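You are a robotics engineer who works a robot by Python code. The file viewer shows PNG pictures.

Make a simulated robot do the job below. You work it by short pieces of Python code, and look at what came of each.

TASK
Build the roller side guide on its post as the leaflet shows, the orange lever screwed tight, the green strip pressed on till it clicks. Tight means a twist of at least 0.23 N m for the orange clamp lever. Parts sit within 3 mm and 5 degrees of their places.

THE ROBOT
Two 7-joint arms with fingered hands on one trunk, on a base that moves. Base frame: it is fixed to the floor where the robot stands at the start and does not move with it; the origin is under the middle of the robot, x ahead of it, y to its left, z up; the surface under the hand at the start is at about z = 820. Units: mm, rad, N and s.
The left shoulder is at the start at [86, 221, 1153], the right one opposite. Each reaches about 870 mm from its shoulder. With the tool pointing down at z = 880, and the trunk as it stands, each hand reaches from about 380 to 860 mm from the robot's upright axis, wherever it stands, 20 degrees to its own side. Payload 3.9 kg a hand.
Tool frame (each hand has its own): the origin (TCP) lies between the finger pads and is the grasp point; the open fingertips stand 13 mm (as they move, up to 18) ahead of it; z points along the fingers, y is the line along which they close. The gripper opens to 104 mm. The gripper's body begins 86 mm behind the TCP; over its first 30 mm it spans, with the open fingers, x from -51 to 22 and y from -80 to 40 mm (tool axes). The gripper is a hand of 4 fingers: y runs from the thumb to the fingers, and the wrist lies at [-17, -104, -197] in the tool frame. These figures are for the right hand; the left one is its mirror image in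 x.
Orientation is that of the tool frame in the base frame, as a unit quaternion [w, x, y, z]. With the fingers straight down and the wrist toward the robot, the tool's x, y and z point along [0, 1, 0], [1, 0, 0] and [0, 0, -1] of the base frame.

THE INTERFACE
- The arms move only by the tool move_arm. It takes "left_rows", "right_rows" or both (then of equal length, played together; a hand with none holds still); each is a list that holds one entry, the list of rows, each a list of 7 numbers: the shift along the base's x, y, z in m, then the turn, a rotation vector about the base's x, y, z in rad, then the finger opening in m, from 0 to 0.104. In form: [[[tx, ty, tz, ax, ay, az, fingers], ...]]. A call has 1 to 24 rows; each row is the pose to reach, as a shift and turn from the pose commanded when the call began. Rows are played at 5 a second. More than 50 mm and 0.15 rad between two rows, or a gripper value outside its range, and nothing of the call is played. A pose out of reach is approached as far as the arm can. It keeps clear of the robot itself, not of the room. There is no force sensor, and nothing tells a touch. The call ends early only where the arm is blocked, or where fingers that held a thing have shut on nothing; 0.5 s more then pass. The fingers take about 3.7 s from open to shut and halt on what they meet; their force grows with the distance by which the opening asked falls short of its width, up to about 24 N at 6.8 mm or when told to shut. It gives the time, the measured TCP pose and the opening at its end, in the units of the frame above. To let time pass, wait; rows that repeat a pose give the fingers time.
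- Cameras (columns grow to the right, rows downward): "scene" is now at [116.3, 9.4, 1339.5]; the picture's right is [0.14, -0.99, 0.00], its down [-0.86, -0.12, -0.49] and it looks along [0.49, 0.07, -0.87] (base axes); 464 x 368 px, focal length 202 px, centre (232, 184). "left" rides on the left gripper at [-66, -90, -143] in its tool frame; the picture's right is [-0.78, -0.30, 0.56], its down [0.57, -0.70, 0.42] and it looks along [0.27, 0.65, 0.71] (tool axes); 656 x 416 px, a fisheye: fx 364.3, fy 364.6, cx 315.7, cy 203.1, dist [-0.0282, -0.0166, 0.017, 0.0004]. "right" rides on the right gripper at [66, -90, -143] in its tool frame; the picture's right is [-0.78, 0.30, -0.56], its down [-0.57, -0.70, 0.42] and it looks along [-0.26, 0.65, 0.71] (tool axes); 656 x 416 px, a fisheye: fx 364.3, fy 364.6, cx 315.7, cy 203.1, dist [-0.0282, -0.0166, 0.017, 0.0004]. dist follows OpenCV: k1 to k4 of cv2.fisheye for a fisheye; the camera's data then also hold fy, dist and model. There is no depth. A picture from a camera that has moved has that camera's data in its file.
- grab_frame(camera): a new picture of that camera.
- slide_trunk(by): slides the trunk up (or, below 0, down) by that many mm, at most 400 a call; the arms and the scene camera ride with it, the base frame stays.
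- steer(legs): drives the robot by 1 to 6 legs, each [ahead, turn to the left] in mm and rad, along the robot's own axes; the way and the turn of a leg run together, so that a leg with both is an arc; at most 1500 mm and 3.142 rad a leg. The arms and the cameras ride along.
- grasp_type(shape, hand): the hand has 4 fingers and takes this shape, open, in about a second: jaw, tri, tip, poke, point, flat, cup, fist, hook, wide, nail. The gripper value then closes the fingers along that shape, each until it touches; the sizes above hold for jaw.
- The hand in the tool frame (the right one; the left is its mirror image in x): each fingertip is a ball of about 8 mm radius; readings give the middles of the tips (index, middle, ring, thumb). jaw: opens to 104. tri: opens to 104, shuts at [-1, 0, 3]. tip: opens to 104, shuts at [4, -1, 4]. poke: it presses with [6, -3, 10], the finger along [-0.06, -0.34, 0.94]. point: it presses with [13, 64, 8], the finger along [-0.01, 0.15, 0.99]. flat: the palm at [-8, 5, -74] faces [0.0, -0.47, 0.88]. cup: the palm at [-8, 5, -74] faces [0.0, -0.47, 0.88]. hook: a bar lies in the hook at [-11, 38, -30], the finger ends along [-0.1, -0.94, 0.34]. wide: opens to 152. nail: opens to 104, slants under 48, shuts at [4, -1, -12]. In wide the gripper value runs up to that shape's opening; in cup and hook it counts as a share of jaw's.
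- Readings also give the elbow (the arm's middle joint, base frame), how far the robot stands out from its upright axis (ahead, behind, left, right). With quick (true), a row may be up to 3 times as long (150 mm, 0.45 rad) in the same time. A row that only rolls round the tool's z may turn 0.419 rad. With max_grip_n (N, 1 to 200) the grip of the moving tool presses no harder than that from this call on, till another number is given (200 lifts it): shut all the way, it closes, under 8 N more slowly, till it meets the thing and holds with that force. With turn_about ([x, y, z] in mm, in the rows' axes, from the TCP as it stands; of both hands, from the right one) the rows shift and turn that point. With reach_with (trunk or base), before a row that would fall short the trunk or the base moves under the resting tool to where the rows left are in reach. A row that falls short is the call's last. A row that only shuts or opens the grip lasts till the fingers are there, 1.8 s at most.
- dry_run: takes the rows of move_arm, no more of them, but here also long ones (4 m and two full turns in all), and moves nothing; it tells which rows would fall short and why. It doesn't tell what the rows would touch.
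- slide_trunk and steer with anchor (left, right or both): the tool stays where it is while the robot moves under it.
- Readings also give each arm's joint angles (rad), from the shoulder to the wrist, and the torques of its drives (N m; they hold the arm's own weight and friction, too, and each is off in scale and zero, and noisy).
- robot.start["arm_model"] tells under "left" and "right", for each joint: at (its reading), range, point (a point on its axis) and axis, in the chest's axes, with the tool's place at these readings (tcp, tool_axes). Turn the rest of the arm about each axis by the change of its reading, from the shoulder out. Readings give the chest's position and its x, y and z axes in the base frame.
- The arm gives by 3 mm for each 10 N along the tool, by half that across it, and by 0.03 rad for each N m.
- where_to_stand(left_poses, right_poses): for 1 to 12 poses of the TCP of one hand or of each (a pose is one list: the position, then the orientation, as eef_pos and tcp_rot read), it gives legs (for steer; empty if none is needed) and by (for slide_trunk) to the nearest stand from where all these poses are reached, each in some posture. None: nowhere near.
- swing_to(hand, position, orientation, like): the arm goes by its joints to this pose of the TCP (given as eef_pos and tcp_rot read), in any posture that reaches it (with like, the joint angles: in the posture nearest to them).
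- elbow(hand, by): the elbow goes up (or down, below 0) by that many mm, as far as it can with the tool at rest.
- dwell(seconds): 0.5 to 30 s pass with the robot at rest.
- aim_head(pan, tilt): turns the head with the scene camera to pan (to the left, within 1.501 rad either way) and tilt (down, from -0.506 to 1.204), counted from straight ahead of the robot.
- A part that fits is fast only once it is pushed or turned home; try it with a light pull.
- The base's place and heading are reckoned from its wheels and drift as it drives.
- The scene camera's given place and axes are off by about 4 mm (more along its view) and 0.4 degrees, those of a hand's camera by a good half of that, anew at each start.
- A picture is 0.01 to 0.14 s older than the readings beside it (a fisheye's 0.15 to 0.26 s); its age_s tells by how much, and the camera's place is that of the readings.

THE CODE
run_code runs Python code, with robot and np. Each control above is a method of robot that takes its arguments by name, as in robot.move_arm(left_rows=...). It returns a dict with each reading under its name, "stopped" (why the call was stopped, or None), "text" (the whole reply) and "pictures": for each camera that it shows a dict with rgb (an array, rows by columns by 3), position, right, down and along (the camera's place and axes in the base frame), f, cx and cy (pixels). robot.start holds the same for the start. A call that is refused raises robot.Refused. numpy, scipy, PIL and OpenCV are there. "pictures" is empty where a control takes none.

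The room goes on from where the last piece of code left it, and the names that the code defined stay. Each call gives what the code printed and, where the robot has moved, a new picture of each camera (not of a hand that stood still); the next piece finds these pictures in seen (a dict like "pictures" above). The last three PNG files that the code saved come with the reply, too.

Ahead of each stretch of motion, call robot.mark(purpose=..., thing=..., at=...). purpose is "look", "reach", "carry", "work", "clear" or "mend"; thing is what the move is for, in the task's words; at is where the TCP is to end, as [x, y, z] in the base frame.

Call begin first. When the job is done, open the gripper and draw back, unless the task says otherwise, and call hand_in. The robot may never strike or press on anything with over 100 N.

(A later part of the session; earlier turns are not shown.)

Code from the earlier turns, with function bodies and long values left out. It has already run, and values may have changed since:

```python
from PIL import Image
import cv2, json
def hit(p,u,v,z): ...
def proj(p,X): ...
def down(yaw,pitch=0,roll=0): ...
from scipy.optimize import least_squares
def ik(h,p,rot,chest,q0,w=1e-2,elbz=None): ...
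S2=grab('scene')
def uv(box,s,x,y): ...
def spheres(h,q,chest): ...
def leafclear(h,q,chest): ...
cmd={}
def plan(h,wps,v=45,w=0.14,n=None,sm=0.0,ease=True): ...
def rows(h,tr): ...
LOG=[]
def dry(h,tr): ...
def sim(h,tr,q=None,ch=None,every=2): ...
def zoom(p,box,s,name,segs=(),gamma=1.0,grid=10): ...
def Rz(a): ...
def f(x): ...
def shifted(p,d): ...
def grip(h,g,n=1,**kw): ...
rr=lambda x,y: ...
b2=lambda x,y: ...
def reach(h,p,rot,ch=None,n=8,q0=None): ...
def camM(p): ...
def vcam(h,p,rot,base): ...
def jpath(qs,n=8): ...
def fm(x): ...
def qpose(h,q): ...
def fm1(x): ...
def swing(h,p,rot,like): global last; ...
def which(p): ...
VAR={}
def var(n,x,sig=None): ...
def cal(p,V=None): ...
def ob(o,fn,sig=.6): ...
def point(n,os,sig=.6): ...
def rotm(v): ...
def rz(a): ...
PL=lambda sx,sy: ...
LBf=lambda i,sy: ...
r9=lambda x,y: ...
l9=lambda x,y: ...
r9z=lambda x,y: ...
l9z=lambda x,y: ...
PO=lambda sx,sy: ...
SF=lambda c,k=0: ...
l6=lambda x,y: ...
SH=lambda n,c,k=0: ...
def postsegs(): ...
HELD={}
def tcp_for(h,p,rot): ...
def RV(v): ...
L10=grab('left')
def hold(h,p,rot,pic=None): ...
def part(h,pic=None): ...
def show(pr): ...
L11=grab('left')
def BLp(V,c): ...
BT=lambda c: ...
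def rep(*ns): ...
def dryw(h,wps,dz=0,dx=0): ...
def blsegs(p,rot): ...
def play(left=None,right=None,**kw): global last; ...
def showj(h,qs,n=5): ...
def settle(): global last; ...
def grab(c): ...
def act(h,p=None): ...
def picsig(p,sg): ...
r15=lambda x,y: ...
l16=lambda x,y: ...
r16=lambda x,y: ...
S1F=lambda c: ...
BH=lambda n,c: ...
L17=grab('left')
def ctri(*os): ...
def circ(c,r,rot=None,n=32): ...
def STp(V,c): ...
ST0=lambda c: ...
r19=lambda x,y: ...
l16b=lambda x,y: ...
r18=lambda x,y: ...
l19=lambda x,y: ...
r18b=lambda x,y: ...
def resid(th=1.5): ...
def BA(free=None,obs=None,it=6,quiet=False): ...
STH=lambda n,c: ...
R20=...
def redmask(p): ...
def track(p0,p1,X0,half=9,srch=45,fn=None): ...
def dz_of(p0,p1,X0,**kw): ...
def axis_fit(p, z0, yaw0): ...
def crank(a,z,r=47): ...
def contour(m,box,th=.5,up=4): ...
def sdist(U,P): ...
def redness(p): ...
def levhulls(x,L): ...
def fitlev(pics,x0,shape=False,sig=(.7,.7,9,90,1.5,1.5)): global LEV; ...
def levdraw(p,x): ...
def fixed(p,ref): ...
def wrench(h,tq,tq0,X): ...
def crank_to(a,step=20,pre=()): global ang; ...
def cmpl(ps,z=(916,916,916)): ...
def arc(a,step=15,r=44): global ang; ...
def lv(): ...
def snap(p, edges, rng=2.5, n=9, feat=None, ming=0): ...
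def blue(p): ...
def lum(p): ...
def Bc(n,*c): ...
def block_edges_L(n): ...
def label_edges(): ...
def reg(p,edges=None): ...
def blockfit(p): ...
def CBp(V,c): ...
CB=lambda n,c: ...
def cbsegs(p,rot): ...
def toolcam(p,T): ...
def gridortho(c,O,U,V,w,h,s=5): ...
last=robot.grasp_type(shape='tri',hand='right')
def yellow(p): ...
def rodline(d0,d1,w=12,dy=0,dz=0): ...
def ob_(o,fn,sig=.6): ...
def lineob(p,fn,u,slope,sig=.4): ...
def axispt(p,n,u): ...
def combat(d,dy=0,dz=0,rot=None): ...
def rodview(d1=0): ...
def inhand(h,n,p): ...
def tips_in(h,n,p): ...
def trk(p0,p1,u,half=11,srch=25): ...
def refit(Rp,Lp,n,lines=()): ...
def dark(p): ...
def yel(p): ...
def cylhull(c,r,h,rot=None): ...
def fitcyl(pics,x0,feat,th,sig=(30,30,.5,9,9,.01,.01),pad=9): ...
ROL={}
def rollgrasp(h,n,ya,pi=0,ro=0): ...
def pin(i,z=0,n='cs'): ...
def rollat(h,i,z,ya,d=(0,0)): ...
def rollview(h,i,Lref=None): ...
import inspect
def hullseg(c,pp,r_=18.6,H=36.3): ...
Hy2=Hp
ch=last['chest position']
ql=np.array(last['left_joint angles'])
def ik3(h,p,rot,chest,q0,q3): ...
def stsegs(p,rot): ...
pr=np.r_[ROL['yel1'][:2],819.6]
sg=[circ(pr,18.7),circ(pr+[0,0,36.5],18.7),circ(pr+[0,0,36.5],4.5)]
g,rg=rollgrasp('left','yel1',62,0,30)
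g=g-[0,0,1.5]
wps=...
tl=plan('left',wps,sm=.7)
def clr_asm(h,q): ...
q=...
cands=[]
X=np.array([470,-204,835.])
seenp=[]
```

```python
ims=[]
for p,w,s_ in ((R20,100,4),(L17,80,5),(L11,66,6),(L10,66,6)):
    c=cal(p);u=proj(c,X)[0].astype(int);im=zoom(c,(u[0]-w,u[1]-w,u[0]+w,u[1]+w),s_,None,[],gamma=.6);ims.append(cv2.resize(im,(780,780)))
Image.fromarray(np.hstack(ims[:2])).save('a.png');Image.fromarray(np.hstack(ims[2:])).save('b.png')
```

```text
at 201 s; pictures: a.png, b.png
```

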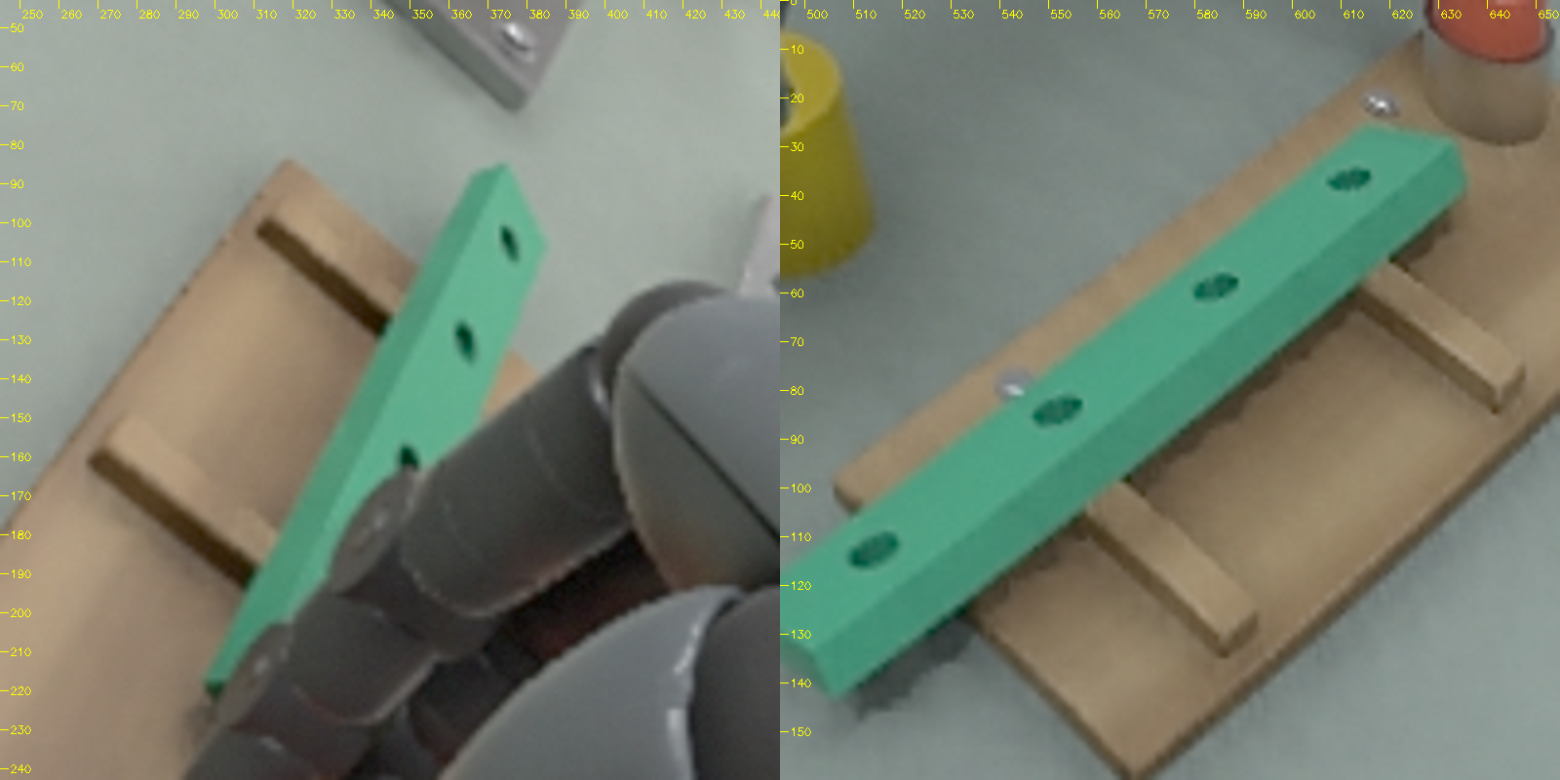

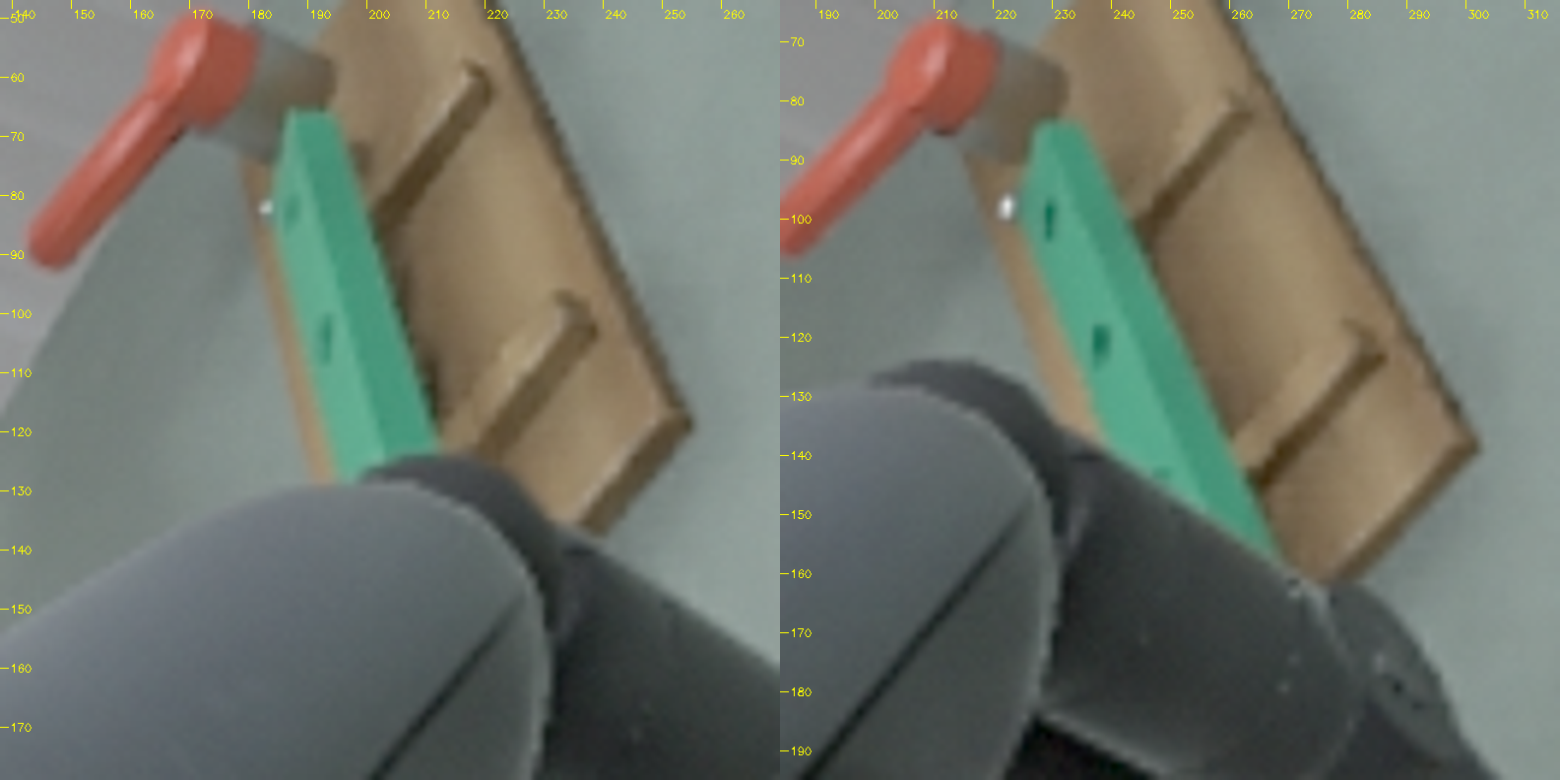

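```python
ims=[];ORG=[]
for p in (Hy2,R20,L17):
    c=cal(p);u=proj(c,[440,-170,830])[0].astype(int);ORG.append((u[0]-32,u[1]-32));ims.append(zoom(c,(u[0]-32,u[1]-32,u[0]+32,u[1]+32),8,None,[],gamma=.6))
Image.fromarray(np.hstack(ims)).save('a.png'); print(ORG)
c=cal(S2);u=proj(c,X)[0].astype(int);zoom(c,(u[0]-50,u[1]-40,u[0]+50,u[1]+40),8,'b.png',stsegs(VAR['st0'][:3],RV(VAR['st0'][3:])),gamma=.8)
```

```text
[(np.int64(136), np.int64(64)), (np.int64(293), np.int64(69)), (np.int64(542), np.int64(96))]
at 201 s; pictures: a.png, b.png
```

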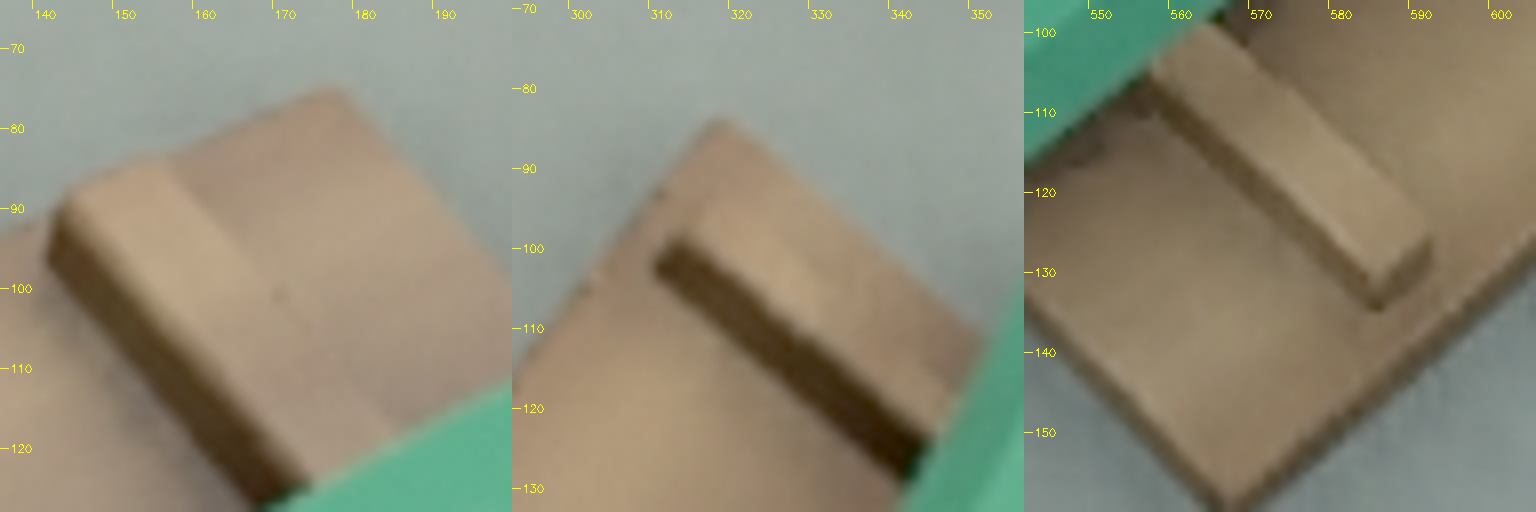

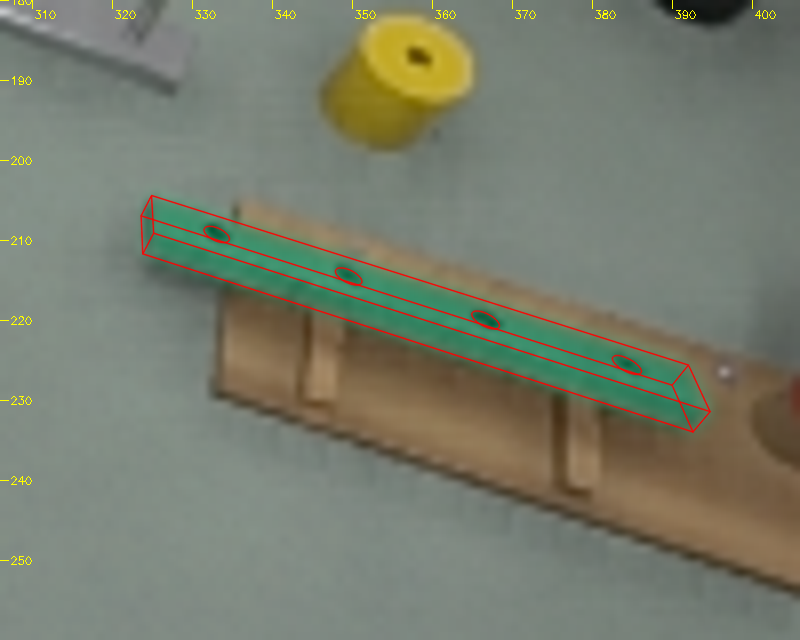

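```python
Z=lambda k,x,y:((Hy2,R20,L17)[k],*uv(ORG[k],8,x-512*k,y))
print('tray corner',ctri(Z(0,337,83),Z(1,718,114),Z(2,1230,500)))
print('rail -y top',ctri(Z(0,62,197),Z(1,680,236),Z(2,1432,230)))
print('rail -y bottom',ctri(Z(0,43,260),Z(1,650,270),Z(2,1432,262)))
print('rail +y top',ctri(Z(0,160,152),Z(2,1378,282)))
c=cal(Hy2)
for xy in ((815,485),(1025,407),(97,378),(165,345)): print(hit(c,*uv((0,60),4,*xy),827),hit(c,*uv((0,60),4,*xy),833))
for cc in ((1,0,0),(1,0,1),(-1,0,0),(-1,0,1)): print(cc,STH('st0',cc)(VAR))
```

```text
tray corner (array([ 426.22, -149.04,  826.15]), [0.3, 0.3, 0.1])
rail -y top (array([ 430.38, -182.92,  833.65]), [0.5, 0.3, 0.2])
rail -y bottom (array([ 430.7 , -183.42,  827.95]), [0.2, 0.2, 0.1])
rail +y top (array([ 429.98, -173.64,  834.06]), [0.1, 0.1])
[ 495.7  -188.02  827.  ] [ 496.91 -191.99  833.  ]
[ 504.99 -150.05  827.  ] [ 505.86 -155.4   833.  ]
[ 426.01 -261.99  827.  ] [ 429.75 -263.27  833.  ]
[ 427.29 -251.55  827.  ] [ 430.99 -253.22  833.  ]
(1, 0, 0) [ 484.65 -203.71  828.18]
(1, 0, 1) [ 488.32 -203.7   837.05]
(-1, 0, 0) [ 462.98 -203.77  837.14]
(-1, 0, 1) [ 466.65 -203.75  846.01]
at 201 s; pictures: none, as the robot has not moved
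```

```python
rs=down(180.15,-9);print(rs.as_matrix().round(2))
gs=np.array([476.7,-203.7,840.3])-rs.apply([-.3,-.5,3.5]);print(gs)
hov=gs+rs.apply([0,0,-55])
trr=plan('right',[(cmd['right'][0]+[0,0,58],None,48),([420,-180,965],down(182,-6),46),(hov,rs,44)],sm=.6)
wps=[([370,145,930],down(-22,-3,10),52),([470,128,950],down(20,0,24),56),([565,152,955],down(56,0,30),58),([586,212,938],rg,58)]
tl=plan('left',wps,sm=.7)
print(len(trr),len(tl),[np.round(t[0]).tolist() for t in trr])
trr2=trr+[trr[-1]]*(len(tl)-len(trr))
print(robot.dry_run(left_rows=rows('left',tl),right_rows=rows('right',trr2))['text'][:300])
print(dryw('right',[(hov,rs),(gs,rs),([450,-204,850],down(180,13.5)),([400,-130,990],down(180,13.5)),([314,4.6,980],down(179,14.5)),([314,4.6,945],down(179,14.5))]))
```

```text
[[ 0.   -0.99 -0.16]
 [-1.   -0.   -0.  ]
 [-0.    0.16 -0.99]]
[ 476.75 -204.    843.84]
9 16 [[313.0, -64.0, 951.0], [321.0, -73.0, 978.0], [344.0, -97.0, 981.0], [371.0, -126.0, 976.0], [398.0, -156.0, 969.0], [426.0, -179.0, 955.0], [453.0, -192.0, 931.0], [476.0, -200.0, 908.0], [485.0, -204.0, 898.0]]
every row is in reach
left fingertips at the last pose, as now bent (base frame): [[607.0, 238.0, 930.0], [591.0, 247.0, 940.0], [584.0, 205.0, 1000.0], [569.0, 183.0, 935.0]]
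right fingertips at the last pose, as now bent (base frame): [[453.0, -214.0, 899.0], [454.0, -193.0, 899.0], [501.0, -174.0
every row is in reach
at 201 s; pictures: scene
```

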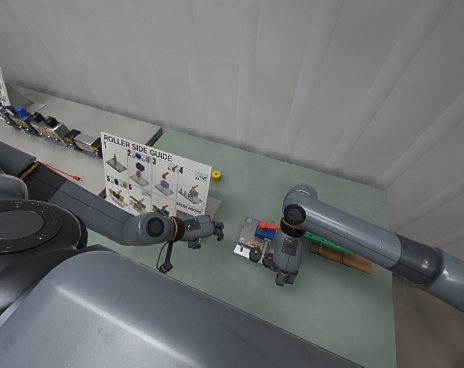

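```python
robot.mark(purpose='reach',thing='yellow roller',at=g.tolist())
ok=play(left=tl,right=trr2);q=np.array(last['left_joint angles']);ch=last['chest position'];print(last['left_elbow'],leafclear('left',q,ch),ch)
tl2=plan('left',[(g+[0,-14,55],rg,58),(g,rg,58)],sm=.5);sim('left',tl2,every=1)
```

```text
left at [585.88 212.76 937.54] err [-0.12  0.76 -0.46] read err [-0.6  0.2 -0.7] [ 0.17  0.15 -0.03] gap 56.7 t 204.8 q [1.155, 0.492, -1.557, 1.141, 1.004, -1.81, 1.876]
right at [ 486.67 -204.44  898.28] err [ 1.31 -0.47  0.12] read err [ 1.64 -0.82  0.44] [ 0.   -0.12  0.14] gap 44.6 t 204.8 q [0.991, 0.593, -1.262, 1.084, 1.751, -1.857, -2.477]
[354.2, 279.4, 1253.4] (np.float64(62.6), 15) [-0.4, 0.3, 1345.8]
0 [590. 229. 929.] e 0.0 clr 52.7 elb [ 351.  282. 1251.] [ 1.14  0.5  -1.57  1.11  1.   -1.77  1.85]
1 [596. 257. 911.] e 0.0 clr 33.7 elb [ 348.  285. 1244.] [ 1.12  0.5  -1.59  1.03  0.98 -1.7   1.81]
2 [600. 277. 885.] e 0.0 clr 14.3 elb [ 344.  276. 1231.] [ 1.09  0.46 -1.62  0.91  0.97 -1.61  1.76]
3 [600. 286. 860.] e 0.0 clr -0.2 elb [ 339.  257. 1215.] [ 1.06  0.38 -1.65  0.75  0.98 -1.54  1.72]
4 [600. 289. 848.] e 0.0 clr -2.3 elb [ 336.  244. 1207.] [ 1.04  0.33 -1.67  0.65  0.99 -1.49  1.7 ]
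at 205 s; pictures: scene, right, left
```

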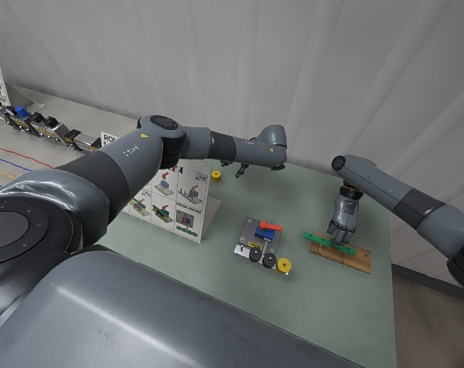

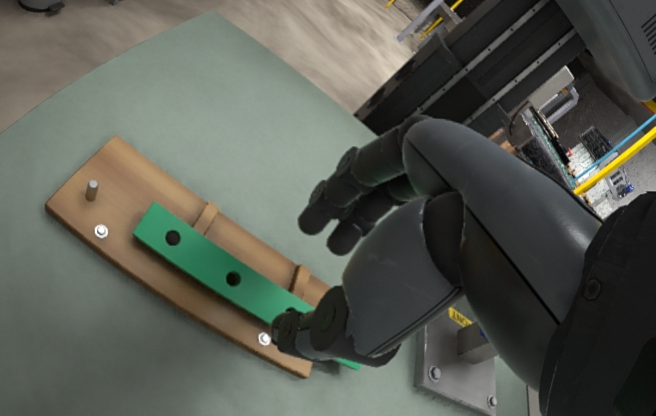

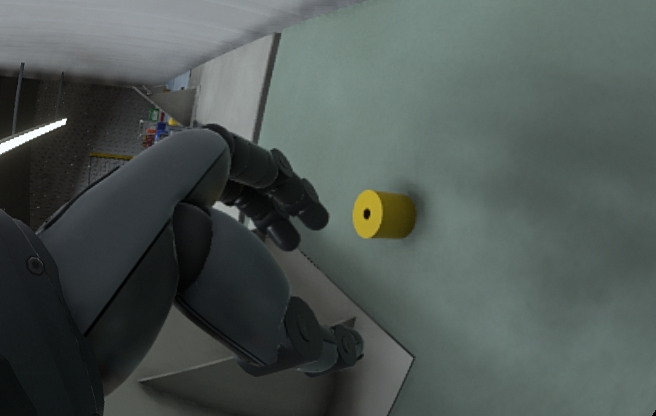

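```python
Ly=grab('left');Rs0=grab('right')
for q3 in (-1.9,-2.1,-2.3,-2.45):
    q2,e,pts=ik3('left',cmd['left'][0],cmd['left'][1],ch,q,q3);print(q3,e.round(1),pts[3].round(),q2);sim('left',tl2,q=q2,every=3)
v,rr=fitcyl([Ly,Hy2],ROL['yel1'],yellow,35) if False else (None,None)
c=cal(Ly);u=proj(c,pr+[0,0,20])[0].astype(int)
zoom(c,(u[0]-60,u[1]-45,u[0]+60,u[1]+45),6,'a.png',sg,gamma=.8);
```

```text
-1.9 0.0 [ 372.  259. 1304.] [ 1.37  0.47 -1.9   1.17  1.34 -1.64  1.96]
0 [590. 229. 929.] e 0.0 clr 80.7 elb [ 370.  264. 1299.] [ 1.35  0.48 -1.91  1.14  1.32 -1.6   1.93]
3 [600. 286. 860.] e 0.0 clr 18.5 elb [ 354.  248. 1243.] [ 1.19  0.37 -1.97  0.79  1.29 -1.43  1.79]
4 [600. 289. 848.] e 0.0 clr 11.3 elb [ 349.  238. 1230.] [ 1.16  0.32 -1.98  0.7   1.29 -1.41  1.76]
-2.1 0.0 [ 378.  238. 1330.] [ 1.49  0.42 -2.1   1.17  1.53 -1.52  1.98]
0 [590. 229. 929.] e 0.0 clr 95.6 elb [ 377.  243. 1323.] [ 1.47  0.43 -2.11  1.14  1.51 -1.49  1.95]
3 [600. 286. 860.] e 0.0 clr 29.5 elb [ 360.  236. 1256.] [ 1.26  0.34 -2.16  0.8   1.47 -1.36  1.81]
4 [600. 289. 848.] e 0.0 clr 21.8 elb [ 354.  228. 1241.] [ 1.22  0.29 -2.17  0.7   1.47 -1.35  1.78]
-2.3 0.0 [ 380.  209. 1350.] [ 1.6   0.33 -2.3   1.16  1.73 -1.4   1.97]
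0 [590. 229. 929.] e 0.0 clr 109.0 elb [ 380.  215. 1343.] [ 1.57  0.34 -2.32  1.13  1.72 -1.38  1.95]
3 [600. 286. 860.] e 0.0 clr 40.4 elb [ 364.  219. 1267.] [ 1.33  0.28 -2.35  0.79  1.67 -1.28  1.81]
4 [600. 289. 848.] e 0.0 clr 32.7 elb [ 358.  214. 1249.] [ 1.27  0.24 -2.35  0.7   1.66 -1.28  1.77]
-2.45 0.0 [ 379.  184. 1361.] [ 1.66  0.25 -2.45  1.15  1.9  -1.31  1.94]
0 [590. 229. 929.] e 0.0 clr 117.9 elb [ 379.  190. 1353.] [ 1.63  0.26 -2.47  1.12  1.88 -1.29  1.92]
3 [600. 286. 860.] e 0.0 clr 48.4 elb [ 366.  204. 1272.] [ 1.37  0.22 -2.5   0.78  1.82 -1.23  1.79]
4 [600. 289. 848.] e 0.0 clr 39.8 elb [ 359.  202. 1253.] [ 1.31  0.2  -2.5   0.69  1.82 -1.23  1.76]
at 205 s; pictures: a.png
```

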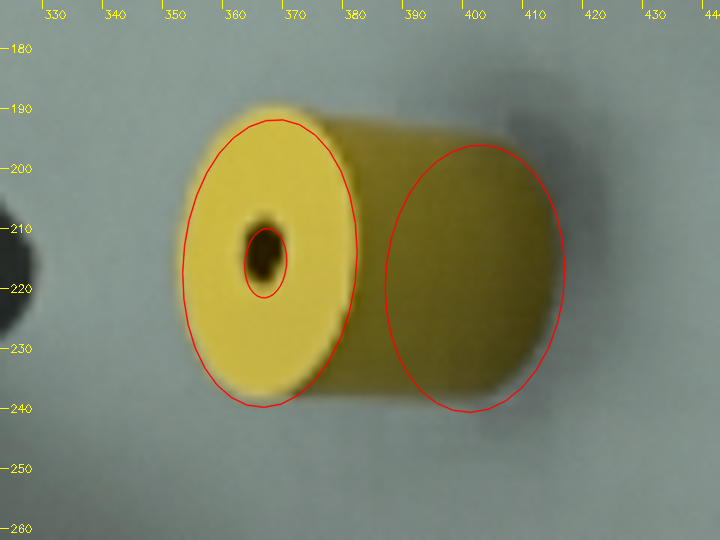

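```python
last=robot.elbow(hand='left',by=100);LOG.append(last);print(last['stopped'],last['left_elbow'],last['left_joint angles'],last['left_eef_pos'],last['chest position'])
Ly=grab('left');Rs0=grab('right');print(Ly['tcp'][0],cmd['left'][0])
c=cal(Ly);u=proj(c,pr+[0,0,20])[0].astype(int)
zoom(c,(u[0]-60,u[1]-45,u[0]+60,u[1]+45),6,'a.png',sg,gamma=.8)
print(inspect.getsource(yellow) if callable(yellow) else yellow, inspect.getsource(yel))
q=sim('left',tl2,every=1);print(dry('left',tl2))
```

```text
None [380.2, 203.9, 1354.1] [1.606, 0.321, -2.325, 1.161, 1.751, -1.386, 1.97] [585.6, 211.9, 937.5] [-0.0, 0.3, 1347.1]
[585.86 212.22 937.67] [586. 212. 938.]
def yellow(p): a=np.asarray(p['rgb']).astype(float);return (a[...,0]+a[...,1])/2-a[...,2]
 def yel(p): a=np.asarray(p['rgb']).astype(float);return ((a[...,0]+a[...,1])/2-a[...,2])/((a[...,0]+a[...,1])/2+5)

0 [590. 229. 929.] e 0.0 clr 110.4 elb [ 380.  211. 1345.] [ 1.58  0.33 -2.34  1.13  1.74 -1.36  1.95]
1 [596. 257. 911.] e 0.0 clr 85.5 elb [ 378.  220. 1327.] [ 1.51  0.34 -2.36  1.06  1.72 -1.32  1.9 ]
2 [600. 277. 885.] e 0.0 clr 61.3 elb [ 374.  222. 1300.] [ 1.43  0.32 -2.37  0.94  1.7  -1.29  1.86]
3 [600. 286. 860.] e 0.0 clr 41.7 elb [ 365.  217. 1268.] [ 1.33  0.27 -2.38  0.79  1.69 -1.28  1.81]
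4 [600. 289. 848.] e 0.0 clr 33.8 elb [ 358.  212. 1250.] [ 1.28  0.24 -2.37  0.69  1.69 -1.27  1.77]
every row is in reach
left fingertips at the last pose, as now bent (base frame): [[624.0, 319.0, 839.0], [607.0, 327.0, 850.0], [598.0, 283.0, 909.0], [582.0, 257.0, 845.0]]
at 206 s; pictures: scene, a.png
```

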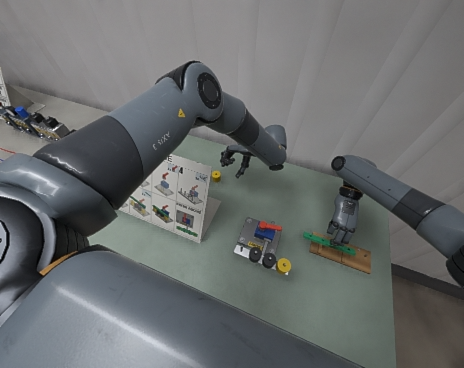

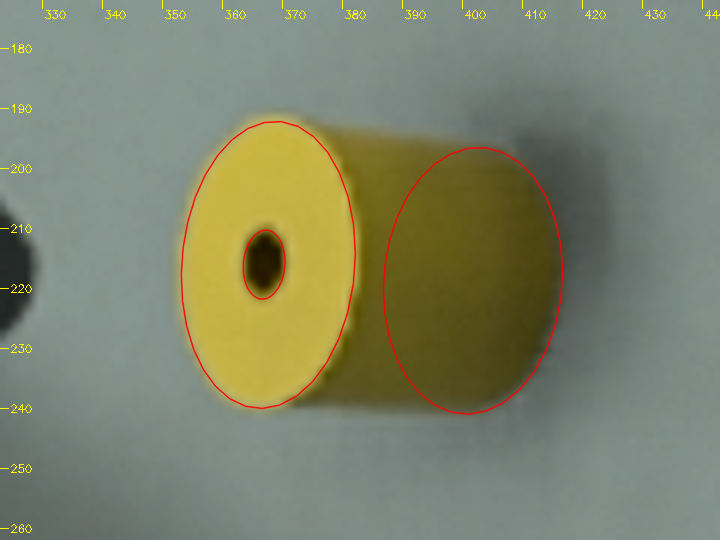

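```python
g=g-[0,0,1]
tl2=plan('left',[(g+[0,-5,52],rg,56),(g,rg,56)],sm=.5,v=38)
ok=play(left=tl2);q=np.array(last['left_joint angles']);print(last['left_elbow'],leafclear('left',q,last['chest position']))
Hp=grab('left');c=cal(Hp);u=proj(c,pr+[0,0,20])[0].astype(int)
zoom(c,(u[0]-110,u[1]-80,u[0]+110,u[1]+80),4,'a.png',sg,gamma=.8);print(last['left_fingertips'])
```

```text
left at [600.33 288.39 847.34] err [-0.05 -0.77  0.71] read err [-0.07 -1.45  0.77] [ 0.12  0.1  -0.05] gap 56.3 t 207.7 q [1.222, 0.295, -2.168, 0.712, 1.471, -1.349, 1.78]
[354.6, 227.1, 1239.7] (np.float64(23.1), 15)
[[-10.2, 35.7, 4.1], [10.0, 36.4, 3.4], [29.6, -6.9, -53.6], [0.6, -36.9, 3.3]]
at 208 s; pictures: scene, left, a.png
```

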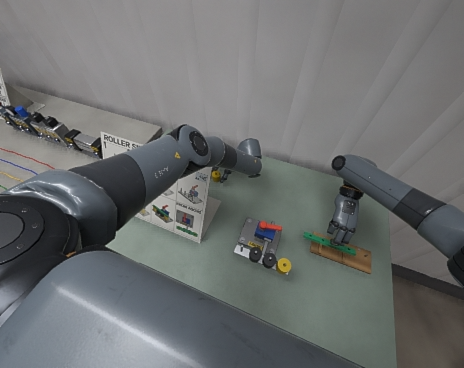

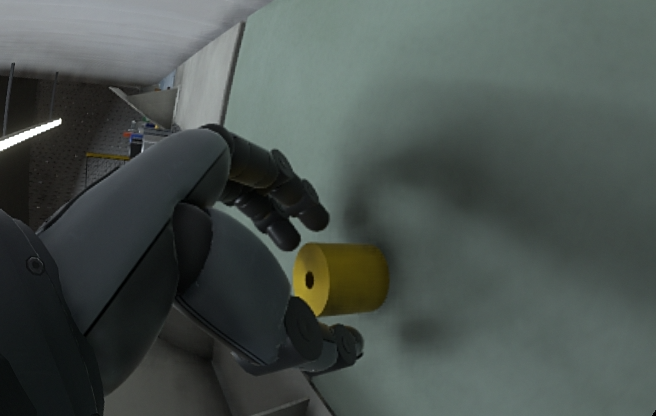

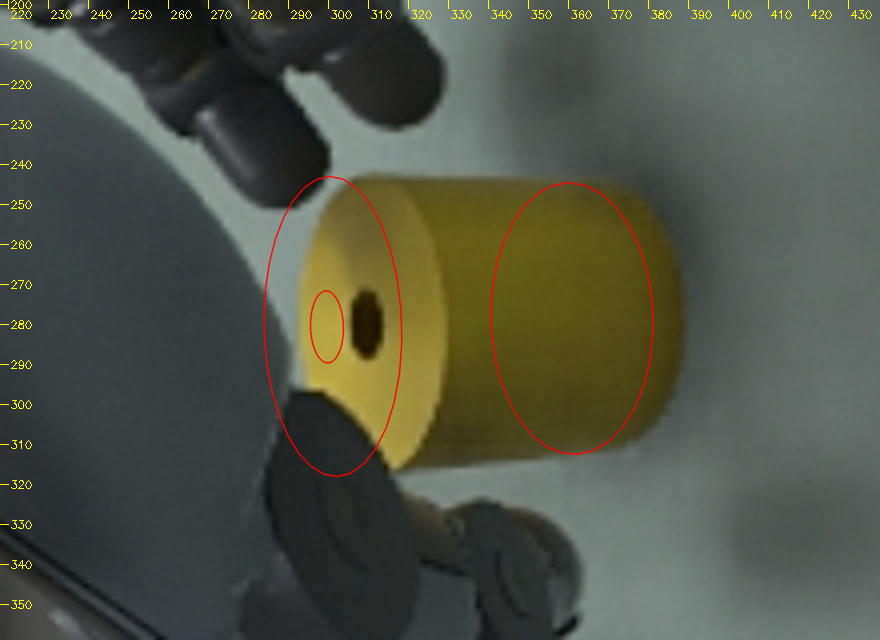

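```python
grip('left',0,max_grip_n=13);q=np.array(last['left_joint angles']);print(leafclear('left',q,last['chest position']))
Hp=grab('left');print(last['left_fingertips']);Hy1=Hp
hold('left',pr,Rz(62),Hp);print(HELD['left'][0])
c=cal(Hp);u=proj(c,pr+[0,0,20])[0].astype(int);o=(u[0]-80,u[1]-60)
zoom(c,(u[0]-80,u[1]-60,u[0]+80,u[1]+60),6,'a.png',sg,gamma=.8)
YA=20;p1,r1=rollat('left',0,55,YA);print(p1)
tl=plan('left',[(cmd['left'][0]+[-2,-8,50],None),([570,170,950],down(56,0,30)),([440,125,995],down(35,0,30)),(p1+[22,12,14],down(22,0,30)),(p1,r1)],sm=.8)
print(dry('left',tl)[:250]);sim('left',tl,every=1)
```

```text
left at [600.14 288.32 847.27] err [-0.24 -0.83  0.64] read err [ 0.33 -1.65  0.97] [ 0.2  -0.07 -0.1 ] gap 29.2 t 209.6 q [1.223, 0.297, -2.168, 0.717, 1.47, -1.347, 1.785]
(np.float64(23.1), 15)
[[-9.1, 20.4, 5.1], [11.1, 20.7, 4.3], [29.7, -7.4, -58.9], [0.0, -25.2, 3.1]]
[-11.57   0.24  25.27]
[314.69  68.06 981.76]
every row is in reach
left fingertips at the last pose, as now bent (base frame): [[337.0, 70.0, 974.0], [330.0, 86.0, 984.0], [308.0, 62.0, 1048.0], [291.0, 61.0, 979.0]]
0 [599. 282. 868.] e 0.0 clr 35.5 elb [ 365.  241. 1269.] [ 1.3   0.37 -2.16  0.88  1.47 -1.37  1.84]
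1 [593. 261. 899.] e 0.0 clr 62.0 elb [ 373.  250. 1304.] [ 1.4   0.44 -2.15  1.07  1.47 -1.42  1.91]
2 [585. 228. 921.] e 0.0 clr 89.3 elb [ 377.  246. 1326.] [ 1.47  0.45 -2.13  1.2   1.48 -1.46  1.97]
3 [571. 194. 939.] e 0.0 clr 115.5 elb [ 380.  239. 1343.] [ 1.53  0.44 -2.11  1.31  1.48 -1.5   2.02]
4 [548. 168. 955.] e 0.0 clr 110.7 elb [ 380.  240. 1365.] [ 1.59  0.46 -2.11  1.48  1.47 -1.52  2.09]
5 [513. 151. 970.] e 0.0 clr 87.1 elb [ 379.  246. 1387.] [ 1.66  0.51 -2.11  1.7   1.42 -1.53  2.17]
6 [474. 137. 982.] e 0.0 clr 64.5 elb [ 377.  248. 1406.] [ 1.71  0.54 -2.11  1.9   1.37 -1.54  2.24]
7 [435. 122. 991.] e 0.0 clr 56.6 elb [ 375.  245. 1417.] [ 1.75  0.53 -2.11  2.06  1.33 -1.57  2.31]
8 [396. 106. 995.] e 0.0 clr 67.2 elb [ 376.  232. 1419.] [ 1.77  0.5  -2.1   2.18  1.31 -1.6   2.39]
9 [357.  88. 993.] e 0.0 clr 89.9 elb [ 378.  212. 1413.] [ 1.77  0.42 -2.08  2.26  1.29 -1.63  2.47]
10 [327.  74. 986.] e 0.0 clr 111.6 elb [ 378.  189. 1401.] [ 1.75  0.34 -2.07  2.29  1.27 -1.67  2.55]
11 [315.  68. 982.] e 0.0 clr 121.5 elb [ 377.  178. 1394.] [ 1.74  0.29 -2.07  2.29  1.27 -1.69  2.58]
at 210 s; pictures: scene, left, a.png
```

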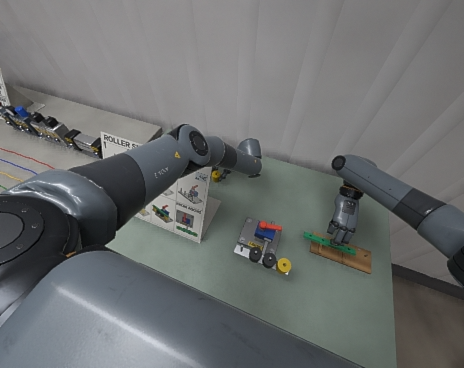

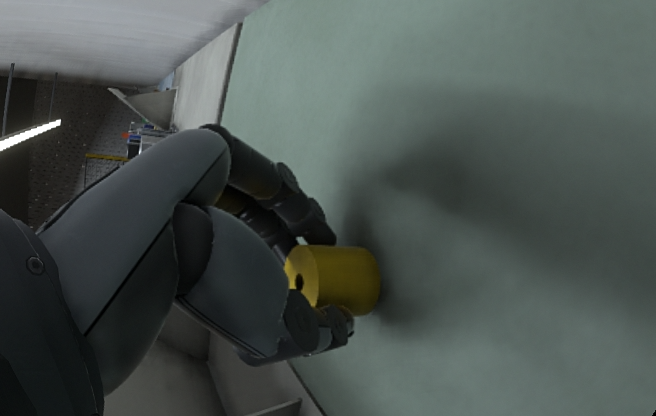

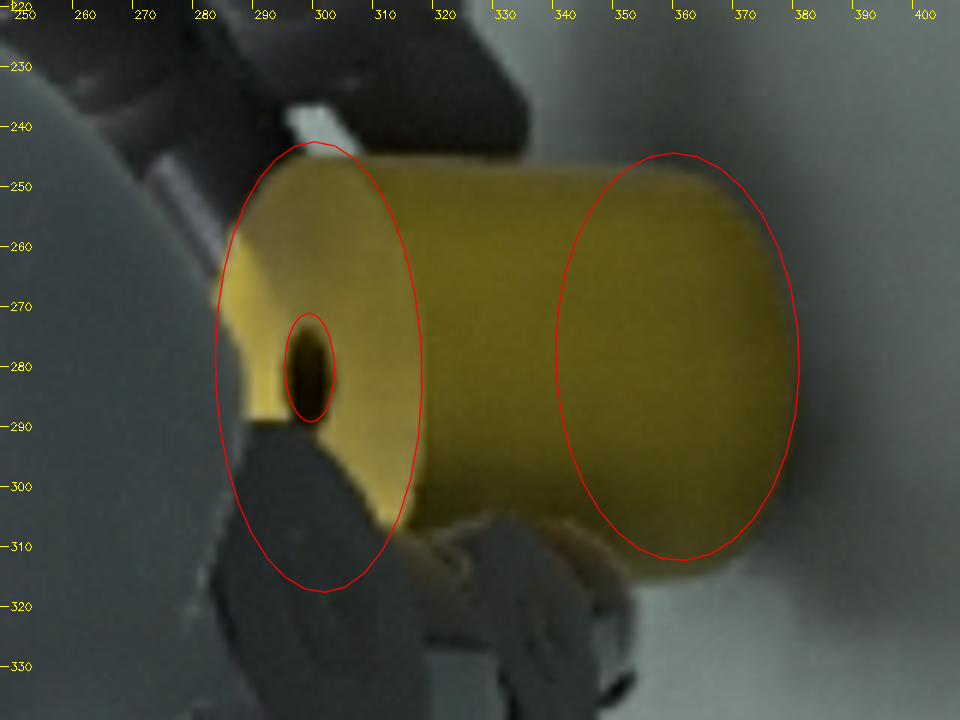

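```python
x0=np.r_[pr,18.65,36.3,0,0]
v,rr=fitcyl([Hy1],x0,yel,.33,sig=(3,3,.3,.1,.3,1,1),pad=7);print(v,rr,hit(cal(Hy1),*uv(o,6,309,378),855.9))
sg2=[circ(v[:3],v[3],RV([v[5],v[6],0])),circ(v[:3]+RV([v[5],v[6],0]).apply([0,0,v[4]]),v[3]),circ(v[:3]+RV([v[5],v[6],0]).apply([0,0,v[4]]),4.5)]
zoom(cal(Hy1),(u[0]-80,u[1]-60,u[0]+80,u[1]+60),6,'a.png',sg2,gamma=.8)
hold('left',v[:3],Rz(62),Hy1);print(HELD['left'][0])
```

```text
[596.98 288.83 819.58  18.64  36.31   0.02   0.09] 0.8 [597.   289.88 855.9 ]
[-11.24  -1.14  25.48]
at 210 s; pictures: a.png
```

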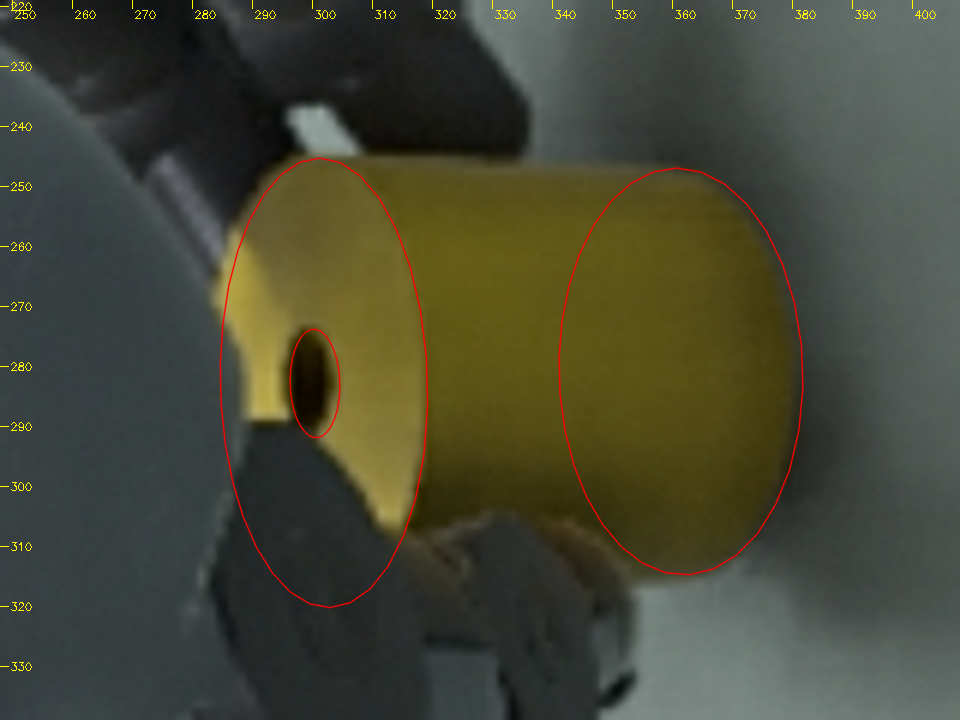

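```python
hold('left',np.r_[596.9,288.9,820.1],Rz(62),Hy1)
YA=20;p1,r1=rollat('left',0,53,YA);print(p1)
tl=plan('left',[(cmd['left'][0]+[-2,-10,50],None),([570,165,955],down(56,0,30)),([440,115,1000],down(35,0,30)),(p1+[22,10,16],down(22,0,30)),(p1,r1)],sm=.8)
dd=dry('left',tl);print(dd[:60],[np.round(t[0]).tolist() for t in tl])
def rollviewL():
    settle();Hp=grab('left');Op=grab('right');pp=part('left',Hp);print(show(pp),'off',pp[0]-pin(0,pp[0][2]-pin(0)[2]),last['left_fingertips'],last['left_joint torques'],Hp['est'])
    sg=[circ(pp[0],18.6,pp[1]),circ(pp[0]+pp[1].apply([0,0,36.3]),18.6,pp[1]),circ(pp[0]+pp[1].apply([0,0,36.3]),4.5,pp[1]),circ(pp[0],4.5,pp[1])]+[(circ(pin(k,z),r_),(0,255,255)) for k in range(4) for z,r_ in ((0,3.8),(45.8,2.8))]+[(circ(pin(k,36.3),18.6),(0,255,255)) for k in (1,2,3)]
    c=cal(Hp);u=proj(c,pin(0,45))[0].astype(int);zoom(c,(u[0]-100,u[1]-70,u[0]+150,u[1]+80),6,'a.png',sg,gamma=.7);return Hp,Op
if dd.startswith('every'):
    robot.mark(purpose='carry',thing='yellow roller',at=rollat('left',0,0.3,YA)[0].tolist())
    if play(left=tl): Hp,Op=rollviewL()
```

```text
[316.18  68.05 979.29]
every row is in reach
left fingertips at the last pose, as n [[599.0, 281.0, 868.0], [593.0, 260.0, 900.0], [585.0, 227.0, 923.0], [573.0, 191.0, 942.0], [551.0, 164.0, 959.0], [517.0, 145.0, 973.0], [478.0, 130.0, 986.0], [439.0, 115.0, 995.0], [399.0, 100.0, 997.0], [359.0, 85.0, 993.0], [329.0, 73.0, 984.0], [316.0, 68.0, 979.0]]
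left at [313.59  67.17 978.39] err [-2.59 -0.88 -0.9 ] read err [-2.88 -0.15 -0.09] [-0.02  0.08 -0.03] gap 27.2 t 212.4 q [1.759, 0.274, -2.075, 2.288, 1.283, -1.665, 2.587]
(array([311.83,  69.79, 950.78]), array([-0.23, -0.83, 20.08])) off [-2.88 -0.84  0.01] [[-8.5, 20.1, 3.9], [10.9, 20.2, 4.4], [29.8, -4.2, -65.2], [0.0, -25.2, 3.1]] [8.03, 6.03, 6.13, 1.1, -0.91, -0.94, -0.12] [[312.96  65.79 976.68]
 [313.5   68.   979.  ]
 [313.87  67.91 978.27]
 [316.18  68.05 979.29]]
at 213 s; pictures: scene, left, a.png
```

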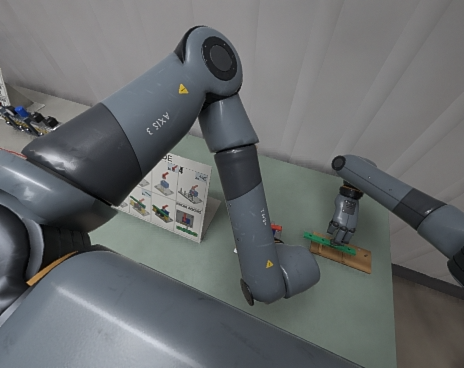

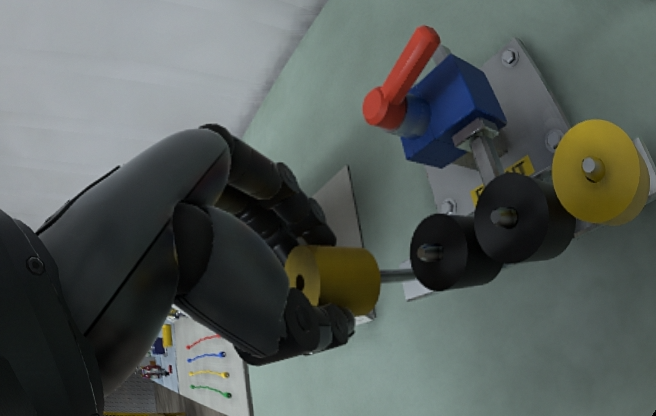

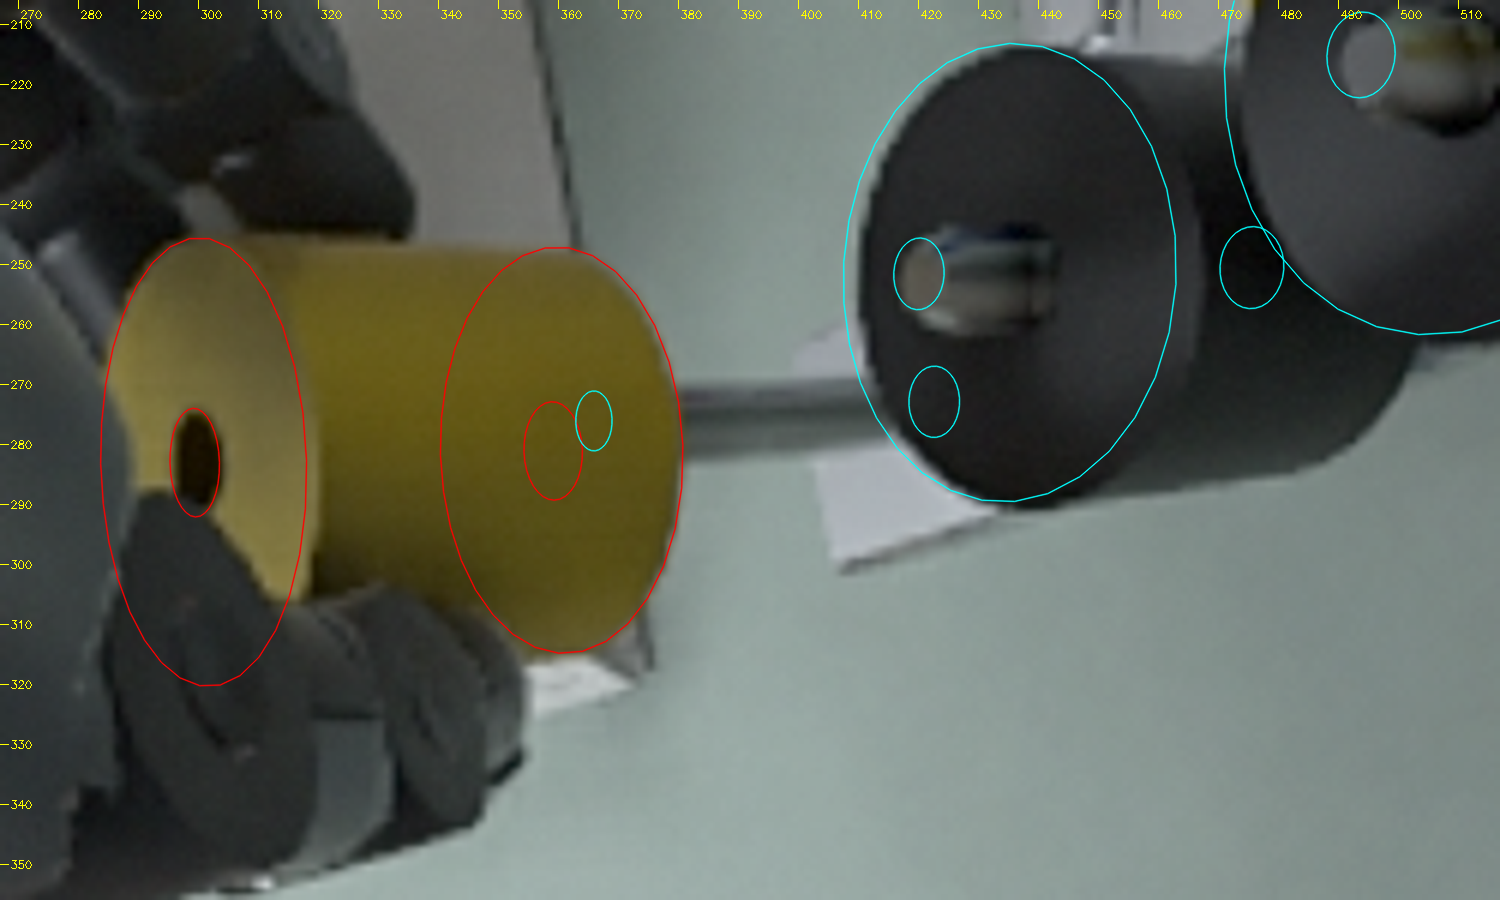

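```python
def pinz(Hp,ks=(1,2,3),w=16,s_=14):
    ims=[];O=[];c=cal(Hp)
    for k in ks:
        u=proj(c,pin(k,45.8))[0].astype(int);O.append((u[0]-w,u[1]-w));ims.append(zoom(c,(u[0]-w,u[1]-w,u[0]+w,u[1]+w),s_,None,[circ(pin(k,45.8),2.8),circ(pin(k,36.3),4.)],gamma=.55,grid=0))
    Image.fromarray(np.hstack(ims)).save('a.png');return O
O=pinz(Hp);La=Hp
c=cal(Op);u=proj(c,pin(0,45))[0].astype(int);print(u);Image.fromarray(Op['rgb']).save('b.png')
```

```text
[553 256]
at 213 s; pictures: a.png, b.png
```

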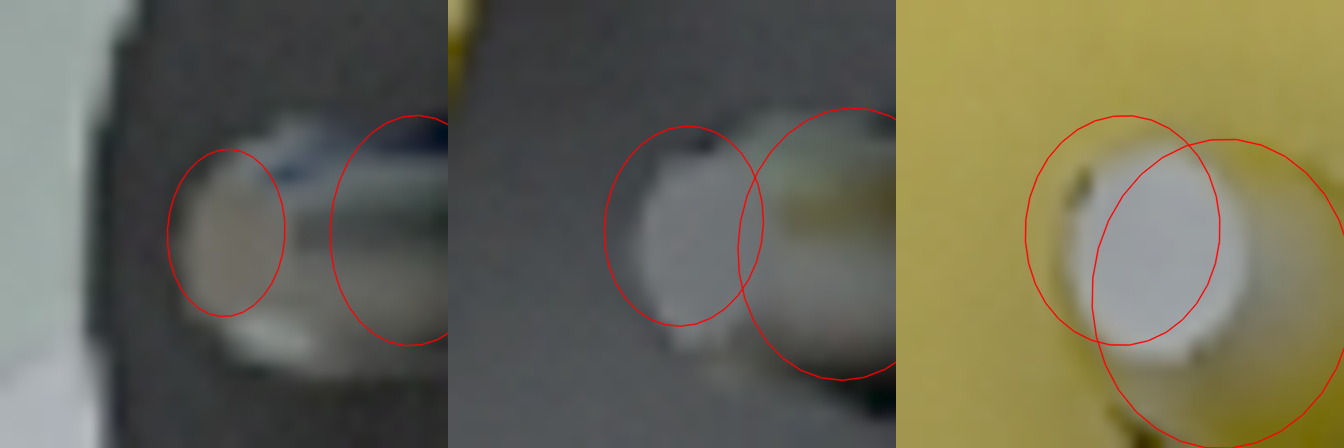

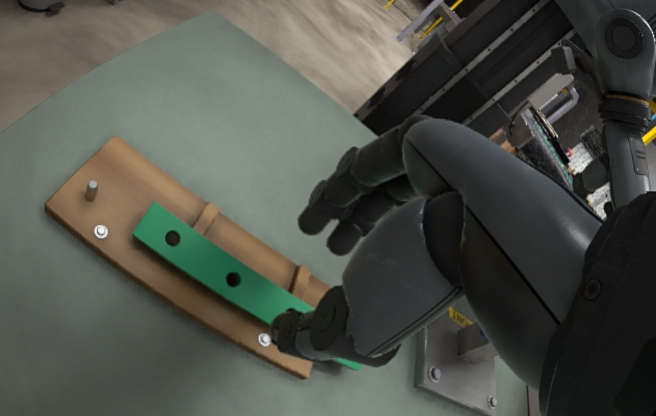

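```python
def camshift(Hp,Xs,Us):
    c=cal(Hp);f=lambda t:np.r_[(proj(c,np.array(Xs)-t)-np.array(Us)).ravel()/.4,t/1.2]
    o=least_squares(f,np.zeros(3));return o.x,o.fun.round(1)
Us=[uv(O[0],14,236,243),uv(O[1],14,711-448,248),uv(O[2],14,1158-896,254)]
t,rr=camshift(La,[pin(k,45.8) for k in (1,2,3)],Us);print(t,rr)
pp=part('left',La);print(pp[0]+t-pin(0,52), La['tcp'][0]+t-cmd['left'][0])
```

```text
[ 0.9   0.64 -0.09] [ 1.1  1.6 -0.6 -0.4 -0.5 -0.8  0.7  0.5 -0.1]
[-1.98 -0.19 -0.39] [-1.84 -0.17 -1.39]
at 213 s; pictures: none, as the robot has not moved
```

```python
d=(1.1,.1)
play(left=[(*rollat('left',0,z,YA,d),0) for z in (50.5,48.5)]);Hp,Op=rollviewL()
im=Image.open('a.png');im.save('b.png');O=pinz(Hp)
```

```text
left at [315.26  68.25 973.65] err [-2.11  0.11 -1.14] read err [-2.27  1.06 -0.39] [-0.02  0.29  0.02] gap 27.2 t 213.6 q [1.752, 0.271, -2.086, 2.276, 1.274, -1.656, 2.581]
(array([314.33,  70.82, 946.92]), array([-0.21, -0.8 , 20.01])) off [-0.45  0.19  0.01] [[-8.5, 20.1, 3.9], [10.9, 20.2, 4.4], [29.8, -4.2, -65.2], [0.0, -25.2, 3.1]] [8.71, 6.72, 6.38, 1.15, -0.98, -1.06, -0.14] [[314.86  67.17 973.07]
 [315.4   69.2  974.7 ]
 [316.21  68.5  973.92]
 [317.37  68.14 974.79]]
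at 214 s; pictures: scene, left, b.png, a.png
```

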